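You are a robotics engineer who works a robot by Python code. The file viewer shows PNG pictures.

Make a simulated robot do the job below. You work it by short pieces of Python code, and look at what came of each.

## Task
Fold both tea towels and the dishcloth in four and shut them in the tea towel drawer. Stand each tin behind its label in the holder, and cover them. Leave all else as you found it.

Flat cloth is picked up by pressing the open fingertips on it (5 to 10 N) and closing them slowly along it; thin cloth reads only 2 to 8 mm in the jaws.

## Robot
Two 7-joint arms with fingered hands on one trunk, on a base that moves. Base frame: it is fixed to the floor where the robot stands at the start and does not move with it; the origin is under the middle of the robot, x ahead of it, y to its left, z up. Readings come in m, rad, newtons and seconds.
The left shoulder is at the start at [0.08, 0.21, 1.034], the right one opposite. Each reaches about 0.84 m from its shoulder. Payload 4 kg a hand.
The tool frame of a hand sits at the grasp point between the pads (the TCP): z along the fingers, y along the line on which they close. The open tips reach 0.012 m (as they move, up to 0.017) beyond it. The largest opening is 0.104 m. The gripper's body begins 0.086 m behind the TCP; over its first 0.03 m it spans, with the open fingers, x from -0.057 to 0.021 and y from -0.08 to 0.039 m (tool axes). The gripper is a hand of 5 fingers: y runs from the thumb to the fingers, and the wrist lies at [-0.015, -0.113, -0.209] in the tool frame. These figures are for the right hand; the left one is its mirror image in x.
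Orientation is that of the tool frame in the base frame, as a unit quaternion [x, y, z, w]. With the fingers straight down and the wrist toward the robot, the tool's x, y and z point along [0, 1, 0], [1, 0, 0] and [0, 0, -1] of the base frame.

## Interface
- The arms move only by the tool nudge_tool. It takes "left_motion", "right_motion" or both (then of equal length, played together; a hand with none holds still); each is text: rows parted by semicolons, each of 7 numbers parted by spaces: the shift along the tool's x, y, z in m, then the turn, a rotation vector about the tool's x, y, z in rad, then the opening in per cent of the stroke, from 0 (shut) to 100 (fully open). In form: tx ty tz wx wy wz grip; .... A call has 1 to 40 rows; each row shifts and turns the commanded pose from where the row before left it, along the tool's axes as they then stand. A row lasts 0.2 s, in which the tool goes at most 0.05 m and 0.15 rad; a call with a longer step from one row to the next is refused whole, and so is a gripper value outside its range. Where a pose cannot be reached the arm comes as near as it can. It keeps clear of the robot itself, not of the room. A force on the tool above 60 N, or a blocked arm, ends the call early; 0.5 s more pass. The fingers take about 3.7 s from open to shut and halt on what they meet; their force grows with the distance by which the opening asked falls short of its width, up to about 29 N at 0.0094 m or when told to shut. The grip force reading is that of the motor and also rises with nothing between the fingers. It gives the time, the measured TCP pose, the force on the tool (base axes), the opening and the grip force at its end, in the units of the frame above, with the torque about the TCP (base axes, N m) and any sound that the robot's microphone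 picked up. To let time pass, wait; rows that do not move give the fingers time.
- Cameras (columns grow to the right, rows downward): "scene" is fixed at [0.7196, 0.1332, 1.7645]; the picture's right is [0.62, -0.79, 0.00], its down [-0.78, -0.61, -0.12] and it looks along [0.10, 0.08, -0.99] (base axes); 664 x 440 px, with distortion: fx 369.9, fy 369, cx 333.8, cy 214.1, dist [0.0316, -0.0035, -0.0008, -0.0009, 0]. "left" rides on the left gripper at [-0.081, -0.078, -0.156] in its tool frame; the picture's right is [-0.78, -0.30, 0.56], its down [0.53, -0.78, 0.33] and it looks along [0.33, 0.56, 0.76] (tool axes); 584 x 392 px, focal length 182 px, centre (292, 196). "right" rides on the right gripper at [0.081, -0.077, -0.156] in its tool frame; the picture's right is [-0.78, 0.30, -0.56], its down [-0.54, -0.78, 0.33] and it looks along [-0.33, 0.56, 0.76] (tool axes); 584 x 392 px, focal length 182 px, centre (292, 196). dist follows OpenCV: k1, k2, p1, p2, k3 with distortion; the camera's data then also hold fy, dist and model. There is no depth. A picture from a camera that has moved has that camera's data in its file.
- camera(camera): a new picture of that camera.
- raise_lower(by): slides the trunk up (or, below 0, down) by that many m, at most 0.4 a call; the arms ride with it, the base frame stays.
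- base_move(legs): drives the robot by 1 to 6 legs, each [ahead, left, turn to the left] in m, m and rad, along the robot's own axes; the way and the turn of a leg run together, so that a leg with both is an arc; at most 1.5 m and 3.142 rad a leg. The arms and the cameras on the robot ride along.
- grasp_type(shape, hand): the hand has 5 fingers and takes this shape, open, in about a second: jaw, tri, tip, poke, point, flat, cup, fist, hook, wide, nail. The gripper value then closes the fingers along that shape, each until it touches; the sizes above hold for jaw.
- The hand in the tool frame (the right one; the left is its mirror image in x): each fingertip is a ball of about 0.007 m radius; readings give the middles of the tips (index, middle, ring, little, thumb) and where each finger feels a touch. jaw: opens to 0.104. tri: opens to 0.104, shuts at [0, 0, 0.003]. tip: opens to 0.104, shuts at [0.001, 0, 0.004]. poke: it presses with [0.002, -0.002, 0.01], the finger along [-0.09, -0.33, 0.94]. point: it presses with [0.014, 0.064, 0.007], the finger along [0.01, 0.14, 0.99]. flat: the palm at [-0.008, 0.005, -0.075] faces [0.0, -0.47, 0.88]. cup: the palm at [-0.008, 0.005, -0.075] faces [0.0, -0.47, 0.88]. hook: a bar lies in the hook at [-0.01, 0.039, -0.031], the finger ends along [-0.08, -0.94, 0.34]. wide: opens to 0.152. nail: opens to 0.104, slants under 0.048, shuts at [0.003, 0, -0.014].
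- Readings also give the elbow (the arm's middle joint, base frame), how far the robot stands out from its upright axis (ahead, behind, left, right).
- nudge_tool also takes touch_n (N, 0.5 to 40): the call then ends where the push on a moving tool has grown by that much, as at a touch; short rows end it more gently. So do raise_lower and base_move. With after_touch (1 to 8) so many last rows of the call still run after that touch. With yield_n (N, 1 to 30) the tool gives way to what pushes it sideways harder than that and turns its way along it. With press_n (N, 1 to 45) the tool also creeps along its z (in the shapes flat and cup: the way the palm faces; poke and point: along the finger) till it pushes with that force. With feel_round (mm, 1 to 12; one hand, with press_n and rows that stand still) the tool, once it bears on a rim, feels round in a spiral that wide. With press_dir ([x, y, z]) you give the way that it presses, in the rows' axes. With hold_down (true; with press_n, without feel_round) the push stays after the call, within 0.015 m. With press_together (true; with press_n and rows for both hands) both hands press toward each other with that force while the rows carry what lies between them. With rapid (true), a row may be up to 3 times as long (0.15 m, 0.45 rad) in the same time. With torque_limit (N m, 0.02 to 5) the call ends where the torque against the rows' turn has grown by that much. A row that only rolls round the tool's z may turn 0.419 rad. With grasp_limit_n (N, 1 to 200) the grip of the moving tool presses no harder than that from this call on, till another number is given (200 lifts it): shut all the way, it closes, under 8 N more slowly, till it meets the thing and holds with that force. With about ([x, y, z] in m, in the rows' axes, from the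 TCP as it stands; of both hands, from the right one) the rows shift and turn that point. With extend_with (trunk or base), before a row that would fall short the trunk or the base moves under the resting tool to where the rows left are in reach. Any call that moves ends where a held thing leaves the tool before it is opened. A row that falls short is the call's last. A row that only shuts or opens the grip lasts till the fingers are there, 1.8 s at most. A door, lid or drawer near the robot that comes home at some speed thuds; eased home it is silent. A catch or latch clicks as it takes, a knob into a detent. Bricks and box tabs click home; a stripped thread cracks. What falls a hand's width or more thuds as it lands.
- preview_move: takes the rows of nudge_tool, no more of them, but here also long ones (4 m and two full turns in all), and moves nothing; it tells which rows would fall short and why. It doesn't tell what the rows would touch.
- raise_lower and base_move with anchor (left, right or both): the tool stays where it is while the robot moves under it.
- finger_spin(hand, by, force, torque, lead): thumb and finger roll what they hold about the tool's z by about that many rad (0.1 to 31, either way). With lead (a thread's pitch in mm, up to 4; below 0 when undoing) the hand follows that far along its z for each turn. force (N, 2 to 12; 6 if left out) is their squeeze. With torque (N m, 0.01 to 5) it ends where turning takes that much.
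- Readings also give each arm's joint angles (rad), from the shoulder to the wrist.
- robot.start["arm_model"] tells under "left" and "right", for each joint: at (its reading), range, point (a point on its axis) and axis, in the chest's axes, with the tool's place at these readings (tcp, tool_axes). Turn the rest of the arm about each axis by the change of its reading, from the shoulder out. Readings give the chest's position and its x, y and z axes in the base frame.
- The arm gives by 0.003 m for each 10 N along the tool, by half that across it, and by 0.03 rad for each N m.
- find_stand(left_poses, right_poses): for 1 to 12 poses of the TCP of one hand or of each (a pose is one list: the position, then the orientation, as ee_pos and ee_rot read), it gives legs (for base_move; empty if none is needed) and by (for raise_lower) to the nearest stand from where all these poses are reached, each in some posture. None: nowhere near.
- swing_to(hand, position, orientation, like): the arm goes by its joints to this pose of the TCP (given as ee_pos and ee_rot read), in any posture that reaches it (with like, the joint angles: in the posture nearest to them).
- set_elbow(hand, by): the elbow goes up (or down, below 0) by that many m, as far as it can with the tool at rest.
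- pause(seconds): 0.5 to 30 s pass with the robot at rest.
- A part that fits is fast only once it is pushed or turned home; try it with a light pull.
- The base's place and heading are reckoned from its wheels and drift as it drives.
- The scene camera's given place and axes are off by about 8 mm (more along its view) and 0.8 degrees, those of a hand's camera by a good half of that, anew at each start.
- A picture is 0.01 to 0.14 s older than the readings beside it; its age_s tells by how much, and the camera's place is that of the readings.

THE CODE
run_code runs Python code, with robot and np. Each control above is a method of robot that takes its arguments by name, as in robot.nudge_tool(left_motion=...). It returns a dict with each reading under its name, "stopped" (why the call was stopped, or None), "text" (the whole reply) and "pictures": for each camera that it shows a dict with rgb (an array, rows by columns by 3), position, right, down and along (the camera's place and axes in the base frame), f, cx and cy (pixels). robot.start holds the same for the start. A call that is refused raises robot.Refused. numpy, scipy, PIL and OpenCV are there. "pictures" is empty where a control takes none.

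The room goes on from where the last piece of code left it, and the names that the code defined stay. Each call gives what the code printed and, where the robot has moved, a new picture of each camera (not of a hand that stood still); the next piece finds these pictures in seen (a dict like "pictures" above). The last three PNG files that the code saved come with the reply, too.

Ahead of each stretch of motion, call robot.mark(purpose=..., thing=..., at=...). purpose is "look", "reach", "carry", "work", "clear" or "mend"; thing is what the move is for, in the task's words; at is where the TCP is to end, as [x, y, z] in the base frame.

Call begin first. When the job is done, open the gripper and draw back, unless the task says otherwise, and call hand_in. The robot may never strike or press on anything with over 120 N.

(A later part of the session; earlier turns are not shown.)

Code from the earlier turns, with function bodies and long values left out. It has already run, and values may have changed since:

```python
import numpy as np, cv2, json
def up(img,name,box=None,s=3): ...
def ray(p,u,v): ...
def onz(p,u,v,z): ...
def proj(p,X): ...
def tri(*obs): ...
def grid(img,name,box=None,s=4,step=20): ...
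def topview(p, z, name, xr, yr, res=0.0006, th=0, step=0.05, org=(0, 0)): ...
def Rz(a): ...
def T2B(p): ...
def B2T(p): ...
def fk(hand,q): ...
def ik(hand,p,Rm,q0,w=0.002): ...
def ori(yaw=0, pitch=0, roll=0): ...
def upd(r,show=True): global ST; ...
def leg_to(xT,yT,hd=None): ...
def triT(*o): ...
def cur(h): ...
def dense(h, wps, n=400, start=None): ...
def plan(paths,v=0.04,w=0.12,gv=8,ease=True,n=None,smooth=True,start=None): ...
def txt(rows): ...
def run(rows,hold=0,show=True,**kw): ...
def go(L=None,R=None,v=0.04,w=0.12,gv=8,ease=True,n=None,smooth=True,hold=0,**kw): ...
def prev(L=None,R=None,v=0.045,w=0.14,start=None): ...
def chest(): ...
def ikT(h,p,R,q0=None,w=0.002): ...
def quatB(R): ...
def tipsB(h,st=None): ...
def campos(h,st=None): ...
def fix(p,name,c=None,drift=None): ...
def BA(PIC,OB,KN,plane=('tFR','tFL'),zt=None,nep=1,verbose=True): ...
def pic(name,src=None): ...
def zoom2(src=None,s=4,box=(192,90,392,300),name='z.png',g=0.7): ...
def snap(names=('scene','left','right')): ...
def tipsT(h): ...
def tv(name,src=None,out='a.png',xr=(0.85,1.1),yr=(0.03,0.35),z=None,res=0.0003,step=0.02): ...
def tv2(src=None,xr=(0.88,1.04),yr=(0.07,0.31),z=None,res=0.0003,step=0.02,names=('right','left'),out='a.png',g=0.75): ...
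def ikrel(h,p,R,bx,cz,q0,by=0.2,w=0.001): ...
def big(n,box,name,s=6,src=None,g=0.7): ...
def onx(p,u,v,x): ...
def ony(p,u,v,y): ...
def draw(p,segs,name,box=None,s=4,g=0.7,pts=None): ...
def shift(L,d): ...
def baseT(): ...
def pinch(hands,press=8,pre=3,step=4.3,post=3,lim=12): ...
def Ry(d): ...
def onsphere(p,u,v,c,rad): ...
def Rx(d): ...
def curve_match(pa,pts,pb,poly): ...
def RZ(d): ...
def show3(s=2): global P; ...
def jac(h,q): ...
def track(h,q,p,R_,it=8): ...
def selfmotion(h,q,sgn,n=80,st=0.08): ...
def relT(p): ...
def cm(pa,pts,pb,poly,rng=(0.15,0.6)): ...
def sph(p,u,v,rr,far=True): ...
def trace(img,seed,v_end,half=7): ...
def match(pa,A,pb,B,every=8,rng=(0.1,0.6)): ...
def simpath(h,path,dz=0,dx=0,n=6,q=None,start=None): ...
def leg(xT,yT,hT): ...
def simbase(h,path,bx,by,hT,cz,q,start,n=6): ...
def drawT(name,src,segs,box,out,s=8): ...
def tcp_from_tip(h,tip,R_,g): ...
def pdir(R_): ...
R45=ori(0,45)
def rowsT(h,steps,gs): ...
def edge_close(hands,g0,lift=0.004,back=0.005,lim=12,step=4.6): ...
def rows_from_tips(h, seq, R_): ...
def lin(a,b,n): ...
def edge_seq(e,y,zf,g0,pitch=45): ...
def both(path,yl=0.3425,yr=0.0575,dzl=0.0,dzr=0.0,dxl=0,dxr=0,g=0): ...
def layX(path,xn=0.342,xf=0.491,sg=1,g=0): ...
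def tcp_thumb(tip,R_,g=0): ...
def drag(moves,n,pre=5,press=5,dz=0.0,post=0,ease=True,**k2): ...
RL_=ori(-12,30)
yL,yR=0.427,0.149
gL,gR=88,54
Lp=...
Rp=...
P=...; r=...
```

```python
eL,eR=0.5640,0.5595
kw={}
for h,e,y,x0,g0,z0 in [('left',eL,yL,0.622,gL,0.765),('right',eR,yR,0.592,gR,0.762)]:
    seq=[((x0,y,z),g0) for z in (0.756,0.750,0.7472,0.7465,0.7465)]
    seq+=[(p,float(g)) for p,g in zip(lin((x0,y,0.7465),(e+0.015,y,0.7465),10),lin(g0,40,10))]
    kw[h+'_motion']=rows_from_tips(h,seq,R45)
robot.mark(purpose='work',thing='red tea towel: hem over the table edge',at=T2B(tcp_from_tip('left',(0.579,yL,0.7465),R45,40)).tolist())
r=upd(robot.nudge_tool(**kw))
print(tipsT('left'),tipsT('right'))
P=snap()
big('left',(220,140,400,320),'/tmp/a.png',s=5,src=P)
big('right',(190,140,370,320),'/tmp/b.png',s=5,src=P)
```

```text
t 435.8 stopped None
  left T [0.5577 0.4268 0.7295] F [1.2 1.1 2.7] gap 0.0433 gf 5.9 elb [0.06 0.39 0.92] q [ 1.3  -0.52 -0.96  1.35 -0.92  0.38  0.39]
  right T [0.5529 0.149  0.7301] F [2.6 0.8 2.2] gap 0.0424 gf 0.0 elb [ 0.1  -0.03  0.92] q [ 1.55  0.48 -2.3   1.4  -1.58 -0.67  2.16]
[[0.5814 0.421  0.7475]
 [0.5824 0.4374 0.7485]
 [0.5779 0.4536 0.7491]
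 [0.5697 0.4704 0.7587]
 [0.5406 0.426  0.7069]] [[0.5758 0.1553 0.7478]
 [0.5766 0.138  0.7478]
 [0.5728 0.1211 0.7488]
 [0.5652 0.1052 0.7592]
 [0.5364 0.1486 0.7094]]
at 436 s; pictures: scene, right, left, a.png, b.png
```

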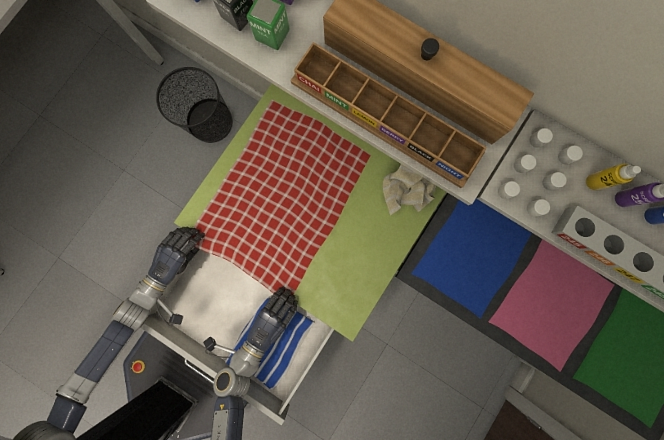

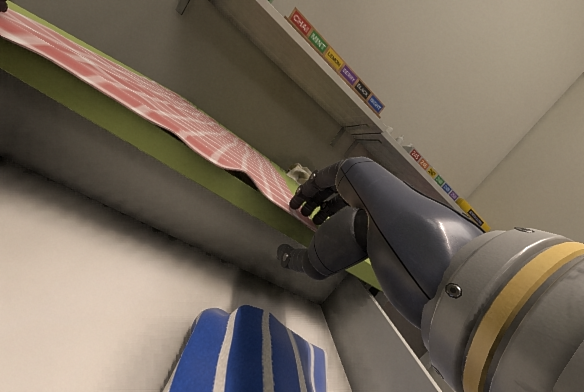

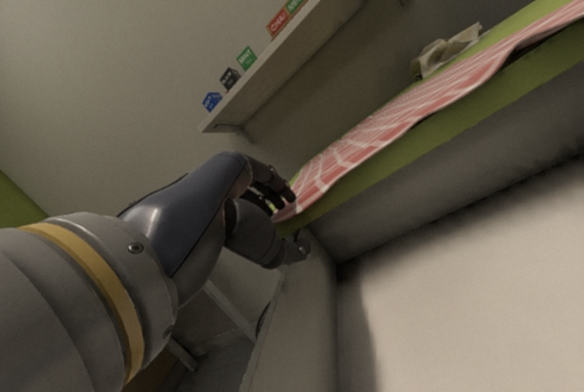

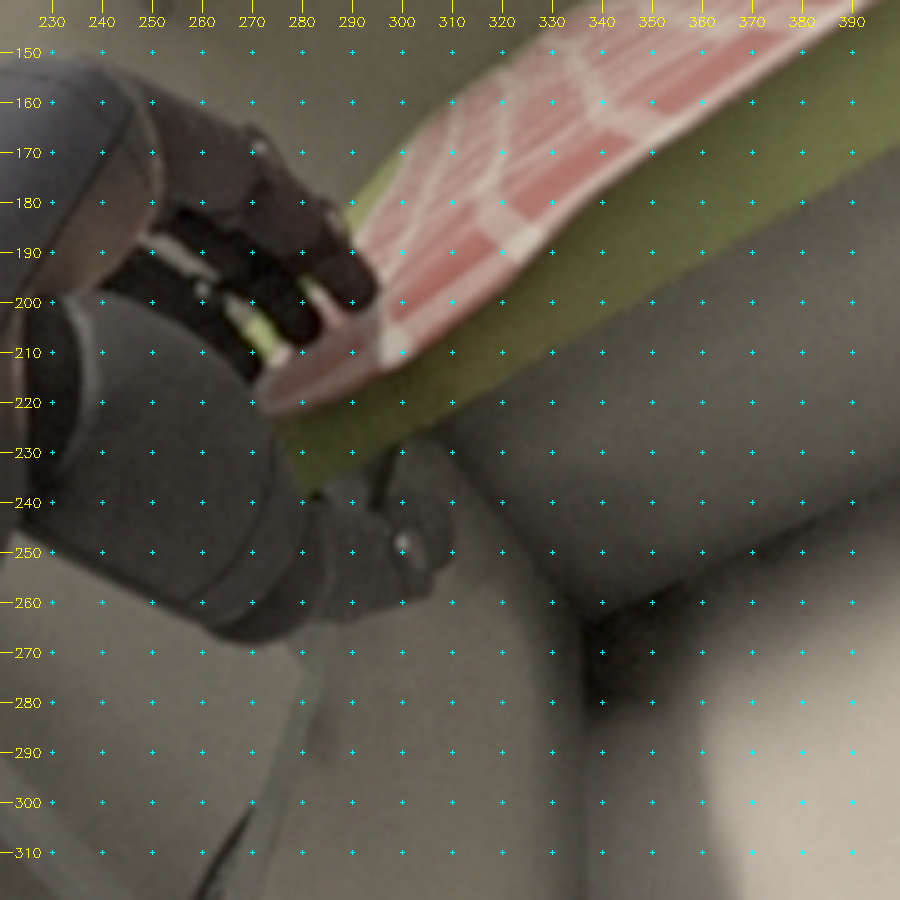

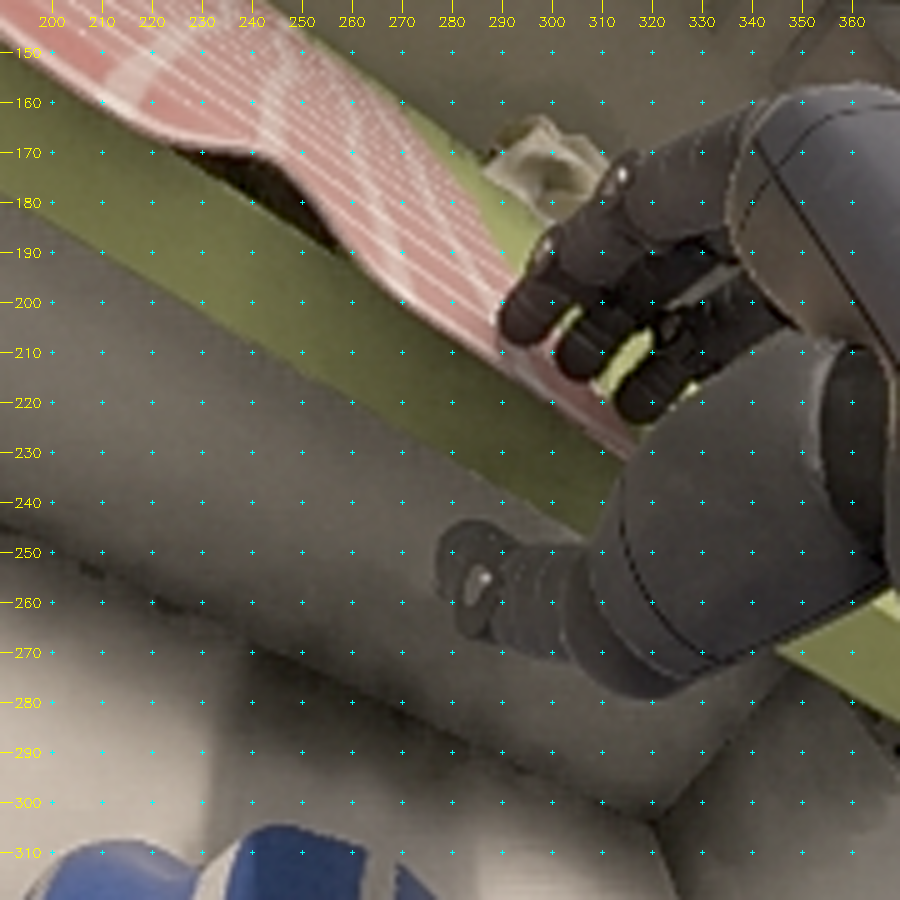

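```python
pl,pr=pic('left',P),pic('right',P)
print(B2T(onz(pl,298,213,0.7415)),B2T(onz(pl,273,222,0.7415)),B2T(onz(pr,291,214,0.7415)),B2T(onz(pr,315,231,0.7415)))
print('edge bottom',B2T(onz(pl,300,227.5,0.715)),B2T(onz(pr,290,236.5,0.715)))
kw={}
for h,e,y in [('left',eL+0.001,yL),('right',eR+0.0005,yR)]:
    kw[h+'_motion']=rows_from_tips(h,edge_seq(e,y,0.7472,40),R45)
robot.mark(purpose='work',thing='red tea towel: pinch both corners',at=T2B([0.557,yL,0.747]).tolist())
r=upd(robot.nudge_tool(grasp_limit_n=12,**kw))
print(tipsT('left'),tipsT('right'))
P=snap()
big('left',(220,140,400,320),'/tmp/a.png',s=5,src=P)
big('right',(190,140,370,320),'/tmp/b.png',s=5,src=P)
```

```text
[0.5296 0.4037 0.7415] [0.5528 0.4417 0.7415] [0.5547 0.1584 0.7415] [0.5481 0.128  0.7415]
edge bottom [0.5699 0.4291 0.715 ] [0.5683 0.1366 0.715 ]
t 438.9 stopped None
  left T [0.557  0.4263 0.7491] F [-1.1  1.9 -0.3] gap 0.0067 gf 12.1 elb [0.05 0.39 0.92] q [ 1.23 -0.52 -0.96  1.44 -0.93  0.3   0.43]
  right T [0.5519 0.1489 0.7499] F [1.6 1.  1.1] gap 0.0 gf 11.9 elb [ 0.1  -0.04  0.92] q [ 1.57  0.51 -2.31  1.49 -1.48 -0.67  2.07]
[[0.5659 0.4204 0.7524]
 [0.5659 0.4371 0.7527]
 [0.5602 0.4527 0.7523]
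 [0.5528 0.4696 0.7634]
 [0.5542 0.4251 0.746 ]] [[0.56   0.1563 0.7512]
 [0.5602 0.1387 0.7512]
 [0.5523 0.1212 0.749 ]
 [0.5439 0.1063 0.7596]
 [0.5493 0.1504 0.742 ]]
at 439 s; pictures: scene, right, left, a.png, b.png
```

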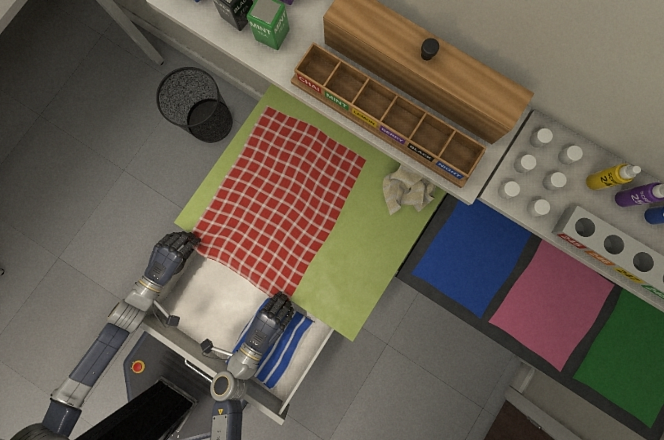

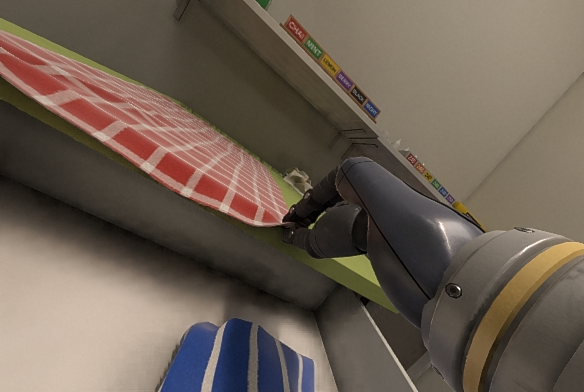

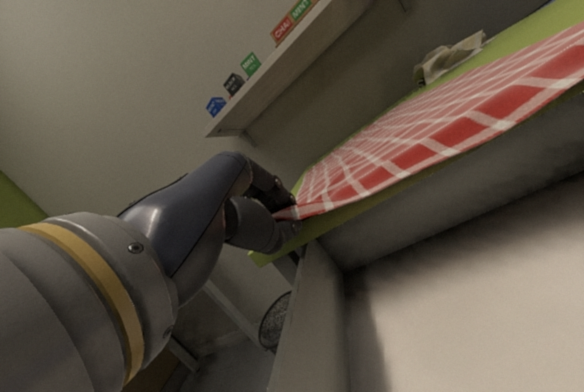

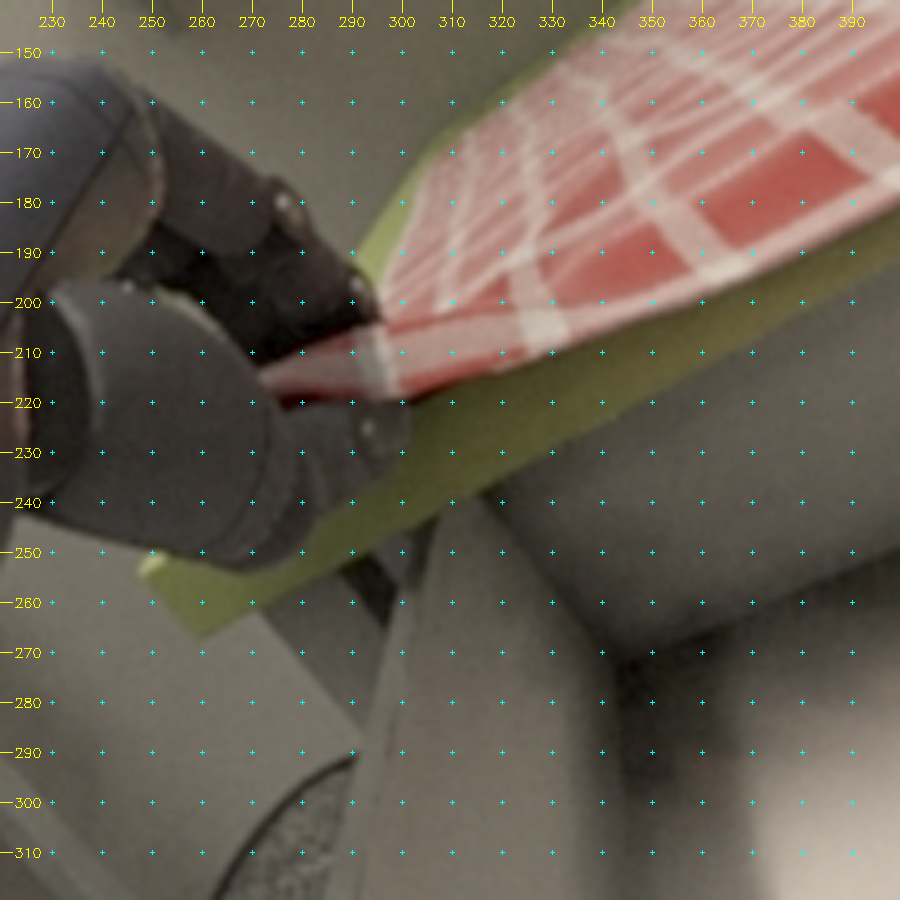

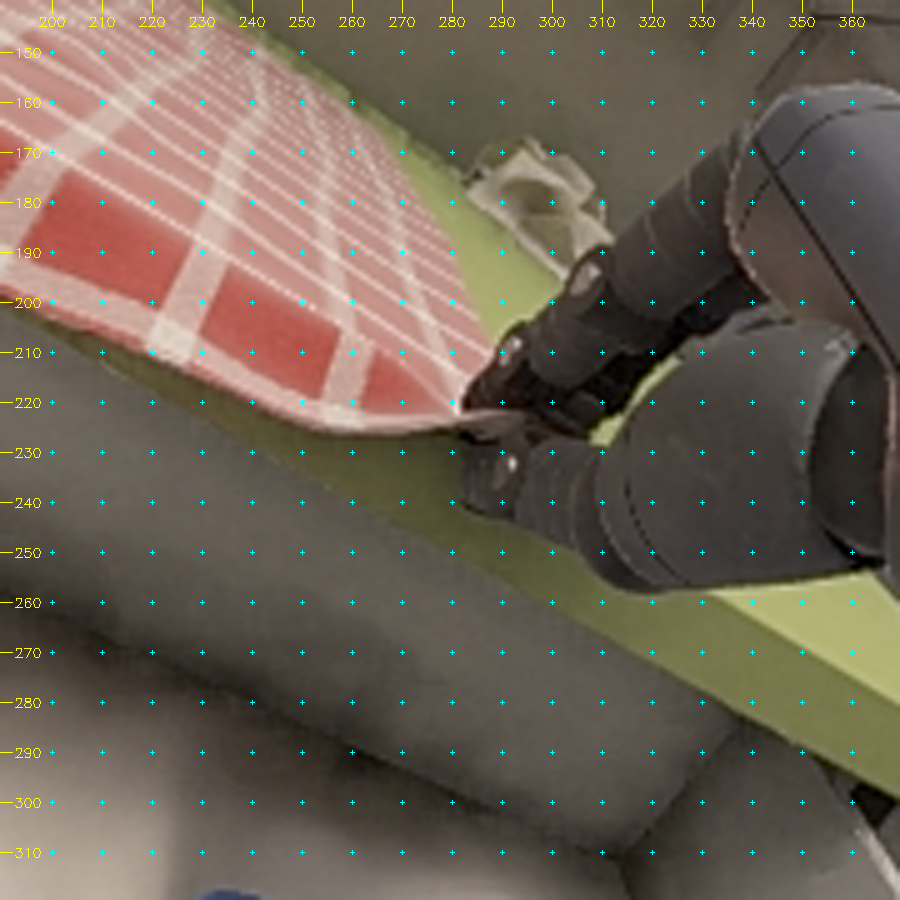

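```python
A=dict(L=[((0.558,0.4263,0.80),ori(0,38),0),((0.567,0.423,0.92),ori(0,26),0),((0.56,0.42,1.06),ori(0,22),0)],R=[((0.554,0.148,0.80),ori(0,38),0),((0.565,0.144,0.92),ori(0,26),0),((0.56,0.141,1.06),ori(0,22),0)])
r=prev(**A); print(np.round(simpath('left',A['L']),2),np.round(simpath('right',A['R']),2))
```

```text
every row is in reach
left fingertips at the last pose, as now bent (base frame): [[0.53, 0.463, 1.059], [0.528, 0.48, 1.06], [0.522, 0.496, 1.061], [0.518, 0.511, 1.073], [0.517, 0.467, 1.058]]
right fingertips at the last pose, as now bent (base frame): [[0.553, 0.198, 1.057], [0.554, 0.182, 1.057], [0.548, 0.163, 1.058], [0.546, 0.148, 1.071], [0.539, 0.191, 1.052]]
[[ 1.24 -0.51 -0.96  1.43 -0.92  0.3   0.43]
 [ 0.79 -0.27 -0.94  1.69 -0.81 -0.26  0.62]
 [ 0.52  0.3  -1.01  1.98 -0.31 -1.18  0.58]
 [ 0.27  0.86 -0.75  2.05  0.06 -1.78  0.62]] [[ 1.56  0.51 -2.31  1.49 -1.48 -0.67  2.07]
 [ 1.56  0.54 -2.2   1.74 -0.91 -0.63  1.48]
 [ 1.13  0.84 -1.67  2.03  0.01 -1.08  0.97]
 [ 0.89  1.21 -1.17  2.1   0.56 -1.48  0.89]]
at 439 s; pictures: scene
```

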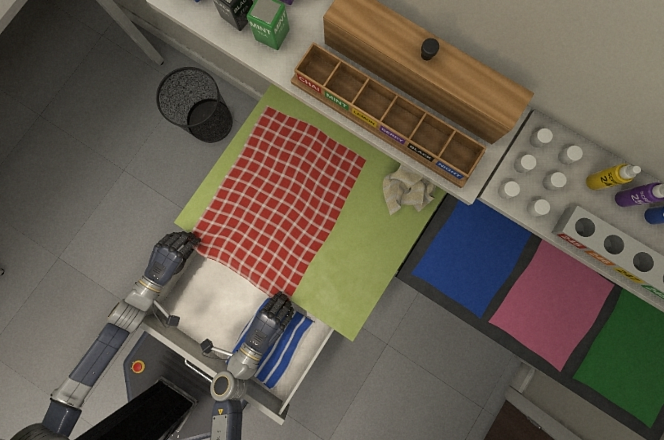

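```python
YL,YR=0.424,0.145
A=dict(L=[((0.556,0.4263,0.79),ori(0,39),0),((0.552,0.425,0.87),ori(0,28),0),((0.54,YL,0.945),ori(0,20),0)],R=[((0.552,0.148,0.79),ori(0,39),0),((0.55,0.146,0.87),ori(0,28),0),((0.54,YR,0.945),ori(0,20),0)])
r=prev(**A); qa=simpath('left',A['L']);qb=simpath('right',A['R']);print(np.round(qa,2),np.round(qb,2))
FP=[(0.61,0.96,8),(0.64,0.92,0),(0.695,0.865,-10),(0.743,0.817,-18),(0.77,0.792,-22),(0.80,0.762,-25)]
B=both(FP,yl=YL,yr=YR)
for h,q,k in (('left',qa[-1],'L'),('right',qb[-1],'R')):
    print(simbase(h,B[k],0.17,0.29,0,1.17,q,(np.array(B[k][0][0]),ori(0,20))))
if 'fall short' not in r['text']:
    robot.mark(purpose='work',thing='red tea towel: first fold',at=T2B([0.54,YL,0.945]).tolist())
    r=go(**A,v=0.022)
    P=snap()
    tv('scene',P,'/tmp/a.png',xr=(0.5,1.0),yr=(0.05,0.55),z=0.745,res=0.0006)
```

```text
every row is in reach
left fingertips at the last pose, as now bent (base frame): [[0.51, 0.466, 0.944], [0.507, 0.482, 0.945], [0.502, 0.498, 0.946], [0.499, 0.514, 0.958], [0.496, 0.469, 0.943]]
right fingertips at the last pose, as now bent (base frame): [[0.533, 0.2, 0.942], [0.533, 0.184, 0.941], [0.528, 0.165, 0.943], [0.526, 0.15, 0.956], [0.519, 0.193, 0.938]]
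[[ 1.24 -0.51 -0.96  1.43 -0.92  0.3   0.43]
 [ 0.86 -0.32 -0.95  1.65 -0.87 -0.16  0.63]
 [ 0.59  0.   -0.97  1.93 -0.45 -0.88  0.47]
 [ 0.44  0.4  -0.94  2.07 -0.19 -1.45  0.56]] [[ 1.56  0.51 -2.31  1.49 -1.48 -0.67  2.07]
 [ 1.59  0.53 -2.24  1.7  -1.01 -0.61  1.57]
 [ 1.3   0.73 -1.91  1.99 -0.24 -0.94  1.07]
 [ 1.07  0.93 -1.56  2.13  0.22 -1.28  0.93]]
[[ 0.59  0.23 -0.97  2.33 -0.19 -1.54  0.37]
 [ 0.46  0.52 -0.83  2.23  0.07 -1.85  0.49]
 [ 0.44  0.55 -0.8   2.01  0.16 -1.79  0.48]
 [ 0.37  0.67 -0.74  1.62  0.28 -1.67  0.46]
 [ 0.26  0.81 -0.7   1.21  0.38 -1.54  0.41]
 [ 0.18  0.91 -0.68  0.93  0.43 -1.45  0.36]
 [ 0.06  1.04 -0.65  0.55  0.49 -1.29  0.27]]
[[ 0.99  0.89 -1.6   2.34  0.12 -1.55  1.02]
 [ 0.84  0.97 -1.34  2.24  0.44 -1.71  0.96]
 [ 0.8   0.96 -1.33  2.02  0.53 -1.63  0.89]
 [ 0.66  0.99 -1.29  1.63  0.65 -1.5   0.77]
 [ 0.48  1.04 -1.24  1.22  0.76 -1.39  0.63]
 [ 0.35  1.08 -1.2   0.94  0.84 -1.32  0.52]
 [ 0.17  1.14 -1.15  0.56  0.92 -1.21  0.36]]
t 442.3 stopped None
  left T [0.54   0.4254 0.9437] F [-0.5  1.6  0.4] gap 0.0067 gf 12.4 elb [0.21 0.6  0.89] q [ 0.44  0.4  -0.95  2.08 -0.19 -1.46  0.55]
  right T [0.5403 0.1461 0.9434] F [-0.6  2.3 -0.8] gap 0.0 gf 11.9 elb [ 0.21 -0.11  1.  ] q [ 1.09  0.96 -1.58  2.13  0.22 -1.27  0.96]
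  >> ["left joints allow a turn about the tool's z of: [4.189, -3.316]", "right joints allow a turn about the tool's z of: [0.873, -0.873]"]
at 443 s; pictures: scene, right, left, a.png
```

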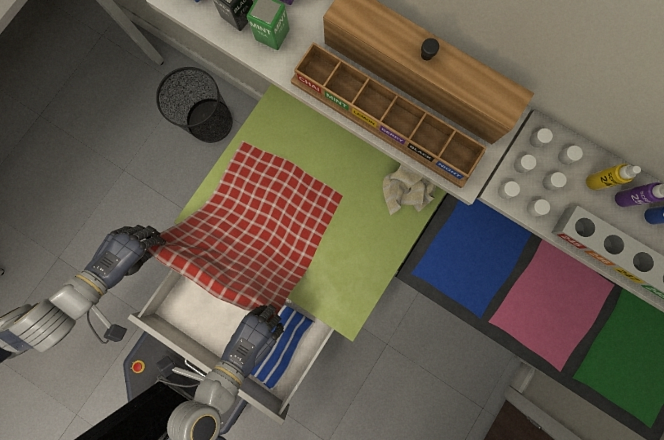

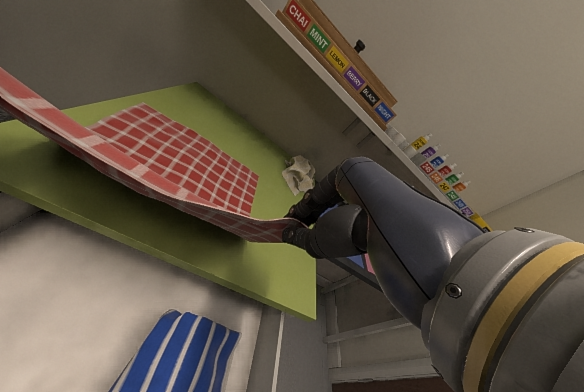

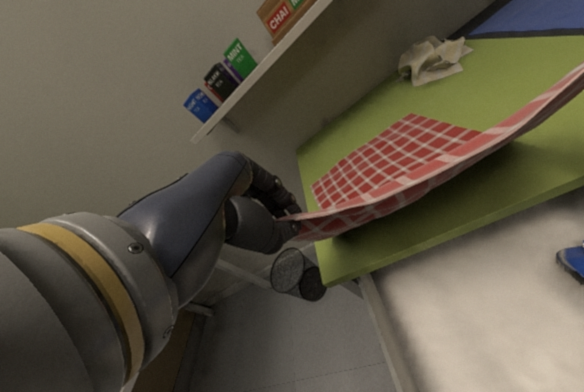

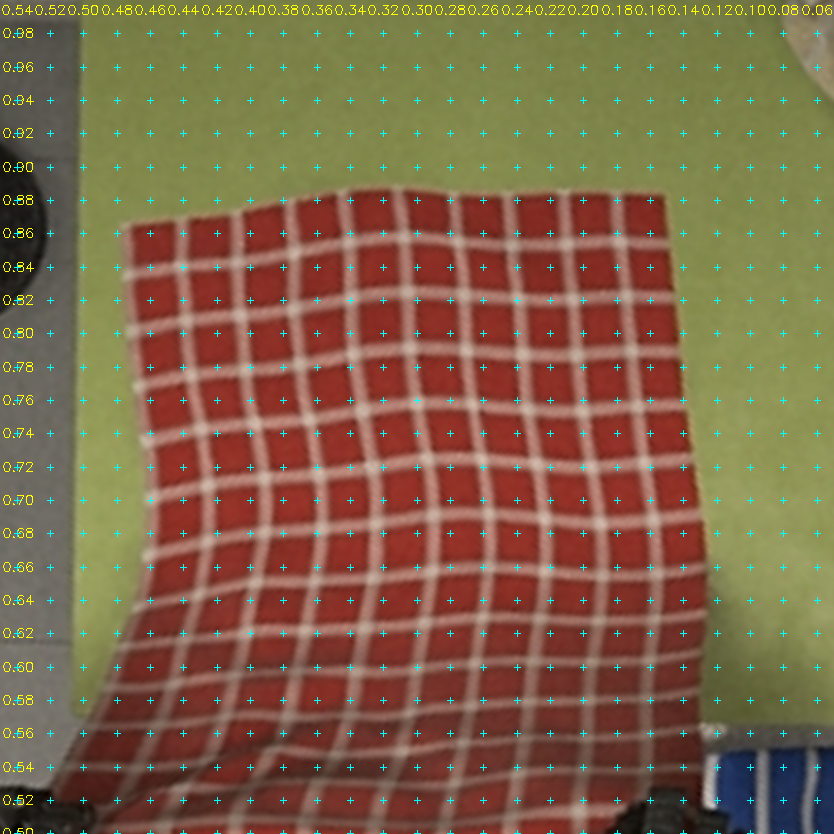

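```python
r=go(L=[((0.508,YL,0.952),ori(0,20),0)],R=[((0.490,YR+0.001,0.952),ori(0,20),0)],v=0.016)
r=upd(robot.base_move(legs=[leg(0.162,0.331,-0.5)])); print(baseT())
P=snap()
tv('scene',P,'/tmp/a.png',xr=(0.5,1.0),yr=(0.05,0.55),z=0.745,res=0.0006)
```

```text
t 444.0 stopped None
  left T [0.5081 0.424  0.9524] F [-1.5  1.6 -0.8] gap 0.0067 gf 12.2 elb [0.19 0.59 0.89] q [ 0.44  0.34 -0.97  2.19 -0.25 -1.53  0.53]
  right T [0.4904 0.1456 0.9526] F [0.7 3.  0.4] gap 0.0 gf 11.6 elb [ 0.19 -0.12  1.  ] q [ 1.19  0.94 -1.66  2.31  0.2  -1.36  0.98]
  >> ["left joints allow a turn about the tool's z of: [4.363, -3.491]", "right joints allow a turn about the tool's z of: [0.698, -4.363]"]
t 446.1 stopped None
  left T [0.6308 0.4313 0.9524] F [-1.7  0.5 -0.4] gap 0.0067 gf 11.6 elb [0.31 0.6  0.89] q [ 0.44  0.33 -0.98  2.19 -0.26 -1.52  0.53]
  right T [0.6136 0.1536 0.9531] F [ 0.7  1.3 -0.5] gap 0.0 gf 11.9 elb [ 0.31 -0.11  1.  ] q [ 1.19  0.94 -1.66  2.31  0.2  -1.37  0.98]
(array([0.1636, 0.3326]), np.float64(-0.25273785984823754))
at 447 s; pictures: scene, right, left, a.png
```

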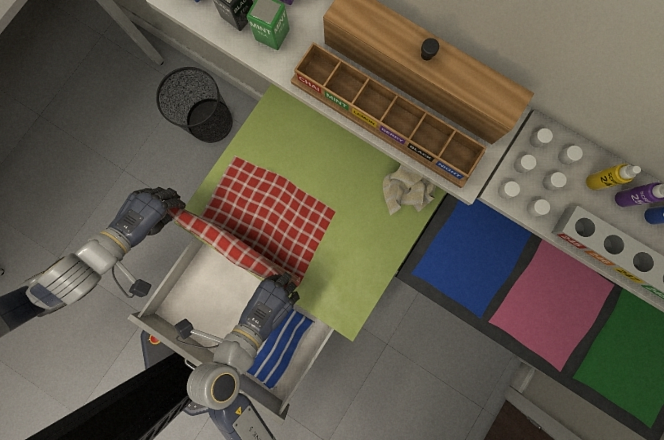

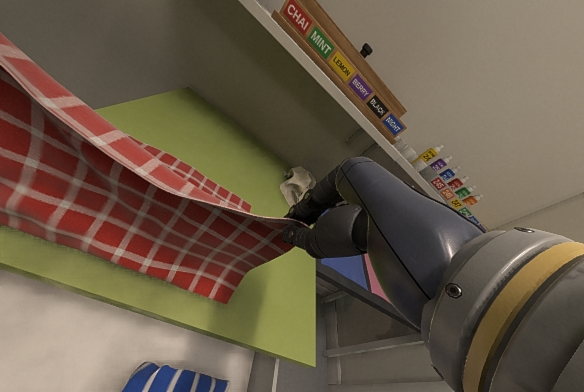

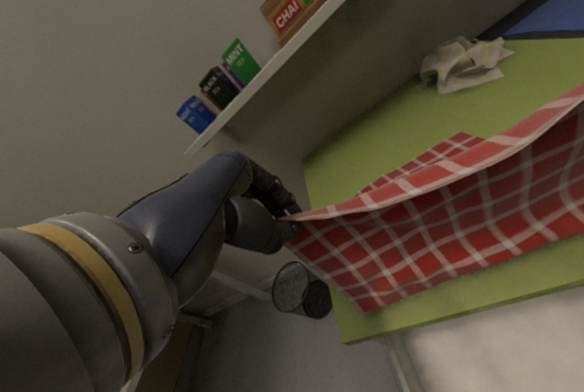

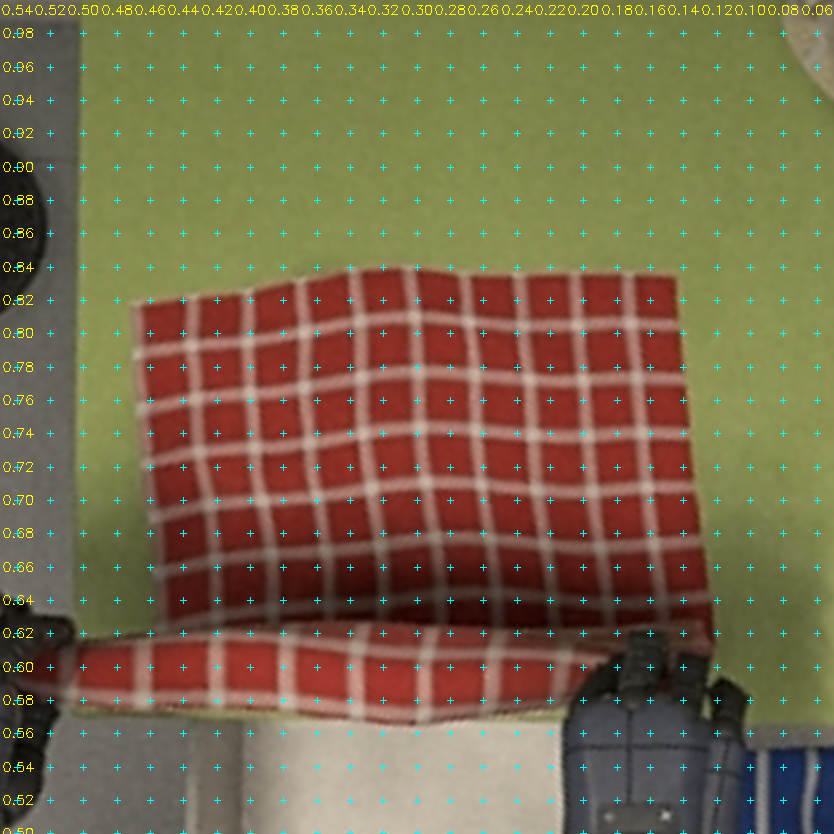

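```python
Lp=[((0.640,0.434,0.92),ori(0,6),0),((0.685,0.439,0.868),ori(1,-9),0),((0.732,0.444,0.820),ori(2,-18),0),((0.758,0.447,0.795),ori(3,-22),0)]
Rp=[((0.640,0.155,0.923),ori(0,6),0),((0.697,0.160,0.868),ori(1,-9),0),((0.746,0.165,0.820),ori(2,-18),0),((0.773,0.168,0.795),ori(3,-22),0)]
r=prev(L=Lp+[((0.79,0.449,0.762),ori(3,-25),0),((0.82,0.449,0.79),ori(3,-22),20)],R=Rp+[((0.806,0.17,0.762),ori(3,-25),0),((0.835,0.17,0.79),ori(3,-22),20)])
print(np.round(simpath('left',Lp),2),np.round(simpath('right',Rp),2))
r=prev(L=Lp,R=Rp)
if 'fall short' not in r['text']:
    robot.mark(purpose='work',thing='red tea towel: first fold',at=T2B([0.79,0.449,0.762]).tolist())
    r=go(L=Lp,R=Rp,v=0.02,w=0.09)
    P=snap()
    tv('scene',P,'/tmp/a.png',xr=(0.52,0.9),yr=(0.05,0.55),z=0.745,res=0.0006)
    tv('left',P,'/tmp/b.png',xr=(0.53,0.88),yr=(0.26,0.53),z=0.742,res=0.0004)
    tv('right',P,'/tmp/c.png',xr=(0.53,0.88),yr=(0.08,0.35),z=0.742,res=0.0004)
```

```text
every row is in reach
left fingertips at the last pose, as now bent (base frame): [[0.785, 0.514, 0.783], [0.782, 0.531, 0.785], [0.778, 0.547, 0.789], [0.782, 0.564, 0.799], [0.774, 0.518, 0.792]]
right fingertips at the last pose, as now bent (base frame): [[0.82, 0.25, 0.783], [0.822, 0.233, 0.783], [0.82, 0.215, 0.789], [0.829, 0.201, 0.8], [0.808, 0.242, 0.789]]
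[[ 0.45  0.33 -0.97  2.19 -0.25 -1.52  0.53]
 [ 0.38  0.5  -0.86  2.02  0.01 -1.69  0.55]
 [ 0.3   0.66 -0.76  1.63  0.23 -1.67  0.54]
 [ 0.21  0.8  -0.7   1.21  0.34 -1.55  0.49]
 [ 0.14  0.89 -0.67  0.95  0.4  -1.47  0.45]] [[ 1.18  0.94 -1.66  2.31  0.2  -1.37  0.98]
 [ 0.99  1.01 -1.48  2.07  0.5  -1.44  0.9 ]
 [ 0.75  1.08 -1.39  1.61  0.75 -1.39  0.75]
 [ 0.52  1.12 -1.34  1.16  0.89 -1.31  0.56]
 [ 0.37  1.15 -1.3   0.87  0.97 -1.25  0.42]]
every row is in reach
left fingertips at the last pose, as now bent (base frame): [[0.723, 0.507, 0.788], [0.72, 0.524, 0.79], [0.717, 0.54, 0.794], [0.721, 0.556, 0.804], [0.712, 0.511, 0.797]]
right fingertips at the last pose, as now bent (base frame): [[0.758, 0.242, 0.788], [0.76, 0.225, 0.788], [0.759, 0.208, 0.794], [0.768, 0.194, 0.805], [0.746, 0.234, 0.794]]
t 450.5 stopped None
  left T [0.7585 0.447  0.795 ] F [-0.5 -1.1  1.4] gap 0.0067 gf 11.4 elb [0.46 0.58 0.97] q [ 0.13  0.88 -0.64  0.97  0.37 -1.48  0.45]
  right T [0.7731 0.1682 0.7946] F [-2.2  2.3  2.9] gap 0.0 gf 11.9 elb [0.48 0.   1.04] q [ 0.38  1.14 -1.3   0.89  0.96 -1.26  0.43]
  >> ["left joints allow a turn about the tool's z of: [1.222, -1.047]", "right joints allow a turn about the tool's z of: [1.222, -0.873]"]
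at 451 s; pictures: scene, right, left, a.png, b.png, c.png
```

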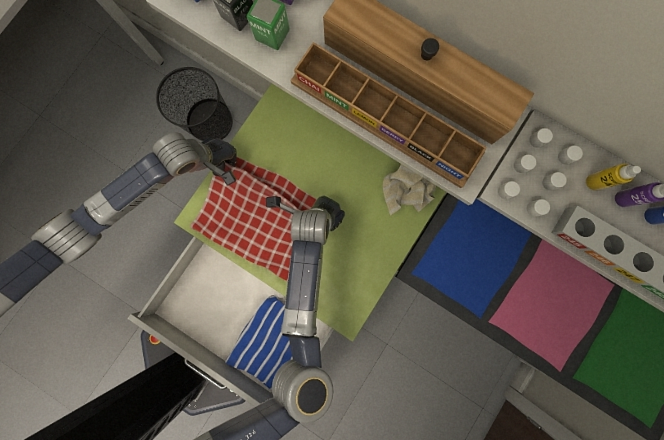

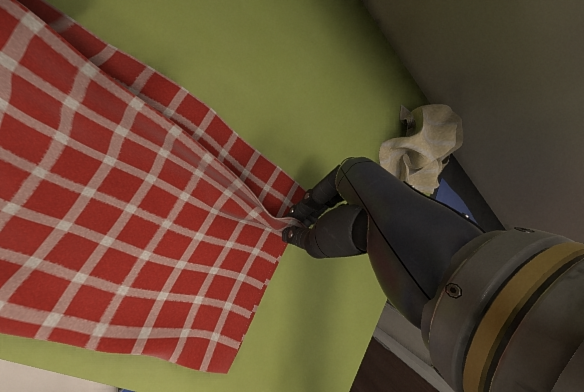

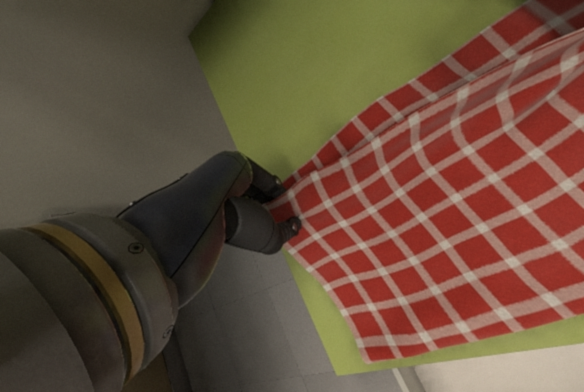

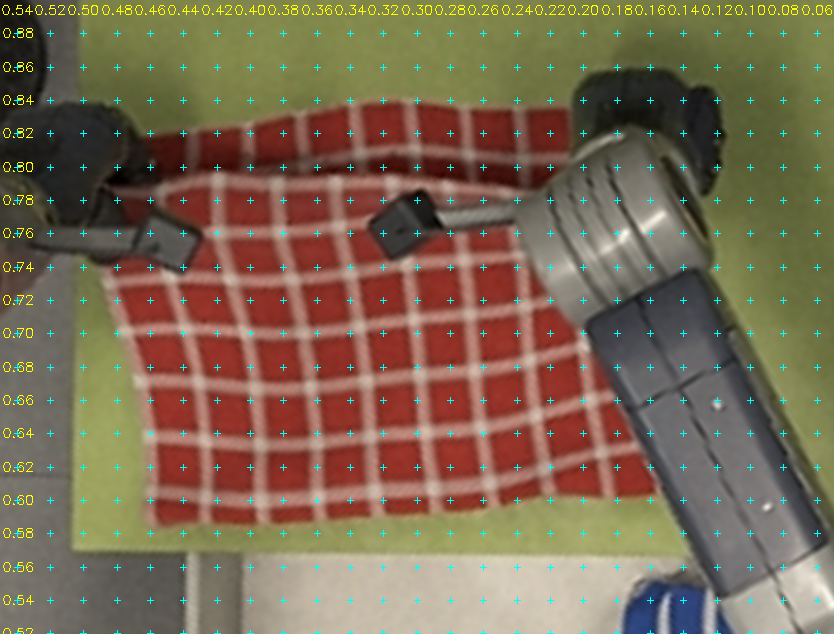

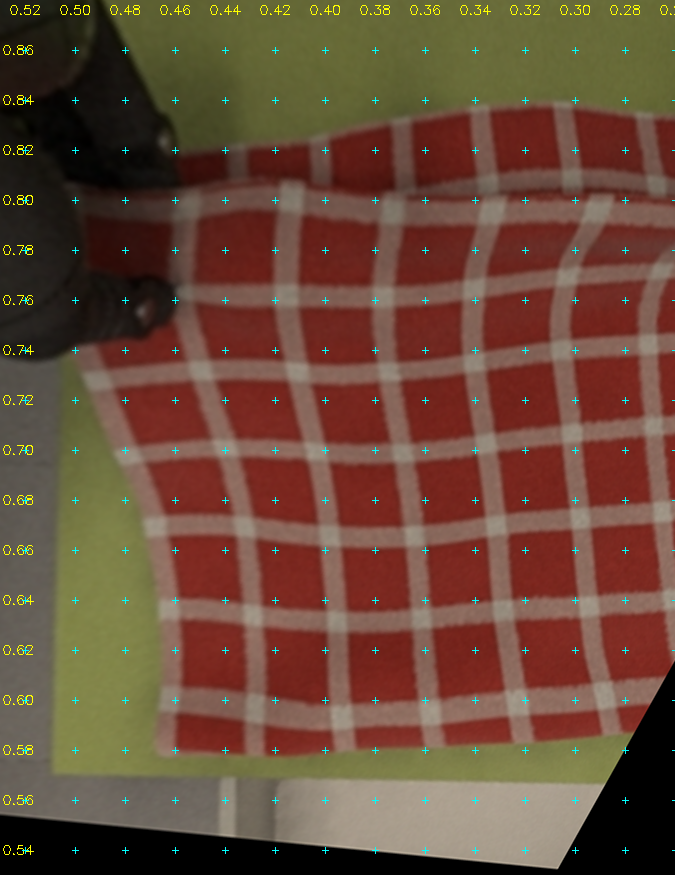

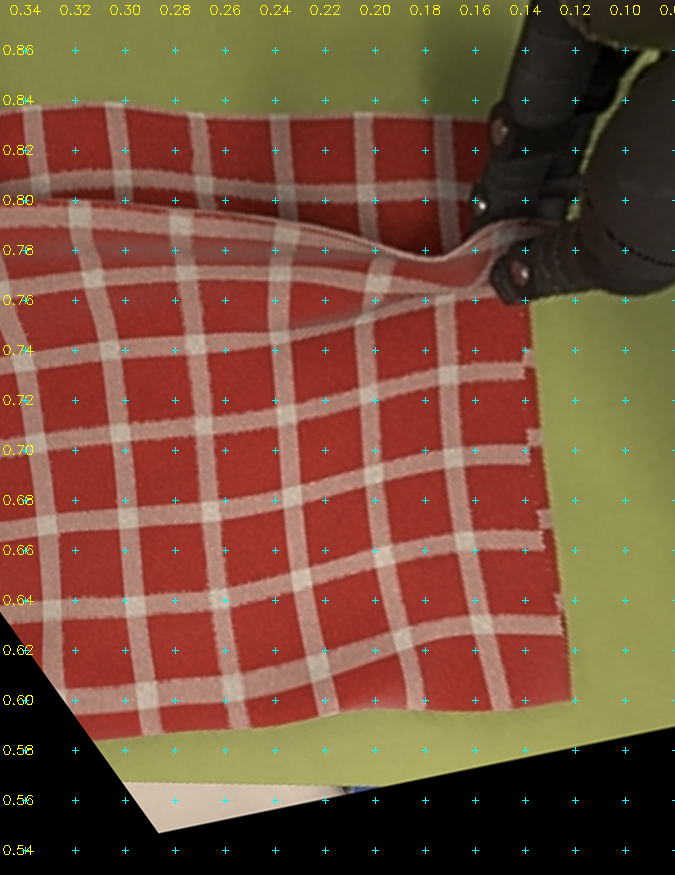

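```python
L=[((0.772,0.446,0.776),ori(3,-24),0),((0.783,0.445,0.763),ori(3,-26),0)]
R=[((0.791,0.167,0.776),ori(3,-24),0),((0.806,0.167,0.762),ori(3,-26),0)]
L2=[((0.783,0.445,0.768),ori(3,-26),20),((0.808,0.445,0.779),ori(3,-23),24),((0.812,0.44,0.83),ori(-8,-14),36)]
R2=[((0.806,0.167,0.767),ori(3,-26),20),((0.826,0.167,0.778),ori(3,-23),24),((0.815,0.17,0.83),ori(14,-14),36)]
r=prev(L=L+L2,R=R+R2)
if 'fall short' not in r['text']:
    r=go(L=L,R=R,v=0.014,w=0.08)
    robot.mark(purpose='clear',thing='red tea towel',at=T2B([0.812,0.44,0.83]).tolist())
    r=go(L=L2,R=R2,v=0.02,gv=6)
    P=snap()
    tv('scene',P,'/tmp/a.png',xr=(0.52,0.9),yr=(0.05,0.55),z=0.745,res=0.0006)
    tv('left',P,'/tmp/b.png',xr=(0.53,0.88),yr=(0.24,0.53),z=0.744,res=0.0004)
    tv('right',P,'/tmp/c.png',xr=(0.53,0.88),yr=(0.08,0.37),z=0.744,res=0.0004)
```

```text
every row is in reach
left fingertips at the last pose, as now bent (base frame): [[0.777, 0.504, 0.824], [0.777, 0.521, 0.826], [0.776, 0.537, 0.829], [0.781, 0.552, 0.84], [0.767, 0.509, 0.831]]
right fingertips at the last pose, as now bent (base frame): [[0.799, 0.248, 0.824], [0.805, 0.232, 0.824], [0.806, 0.214, 0.829], [0.815, 0.202, 0.841], [0.789, 0.239, 0.828]]
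t 452.7 stopped None
  left T [0.7831 0.4453 0.7628] F [-2.9  0.1  1.7] gap 0.0069 gf 11.5 elb [0.48 0.56 1.  ] q [ 0.03  1.   -0.61  0.62  0.43 -1.34  0.37]
  right T [0.8066 0.1665 0.762 ] F [-2.6  1.2  1.8] gap 0.0 gf 12.5 elb [0.51 0.07 1.06] q [ 0.14  1.19 -1.22  0.4   1.05 -1.16  0.2 ]
  >> ["left joints allow a turn about the tool's z of: [0.698, -0.698]", "right joints allow a turn about the tool's z of: [0.524, -0.349]"]
t 455.4 stopped None
  left T [0.8109 0.4398 0.8303] F [-1.7 -0.4  0.7] gap 0.0379 gf 0.0 elb [0.48 0.58 1.  ] q [ 0.11  1.   -0.65  0.87  0.44 -1.34  0.25]
  right T [0.8146 0.1699 0.8299] F [-0.2  1.1  0.5] gap 0.0374 gf 0.1 elb [0.49 0.   1.06] q [ 0.37  1.2  -1.25  0.84  1.02 -1.15  0.18]
  >> ["left joints allow a turn about the tool's z of: [0.873, -1.047]", "right joints allow a turn about the tool's z of: [1.396, -0.698]"]
at 455 s; pictures: scene, right, left, a.png, b.png, c.png
```

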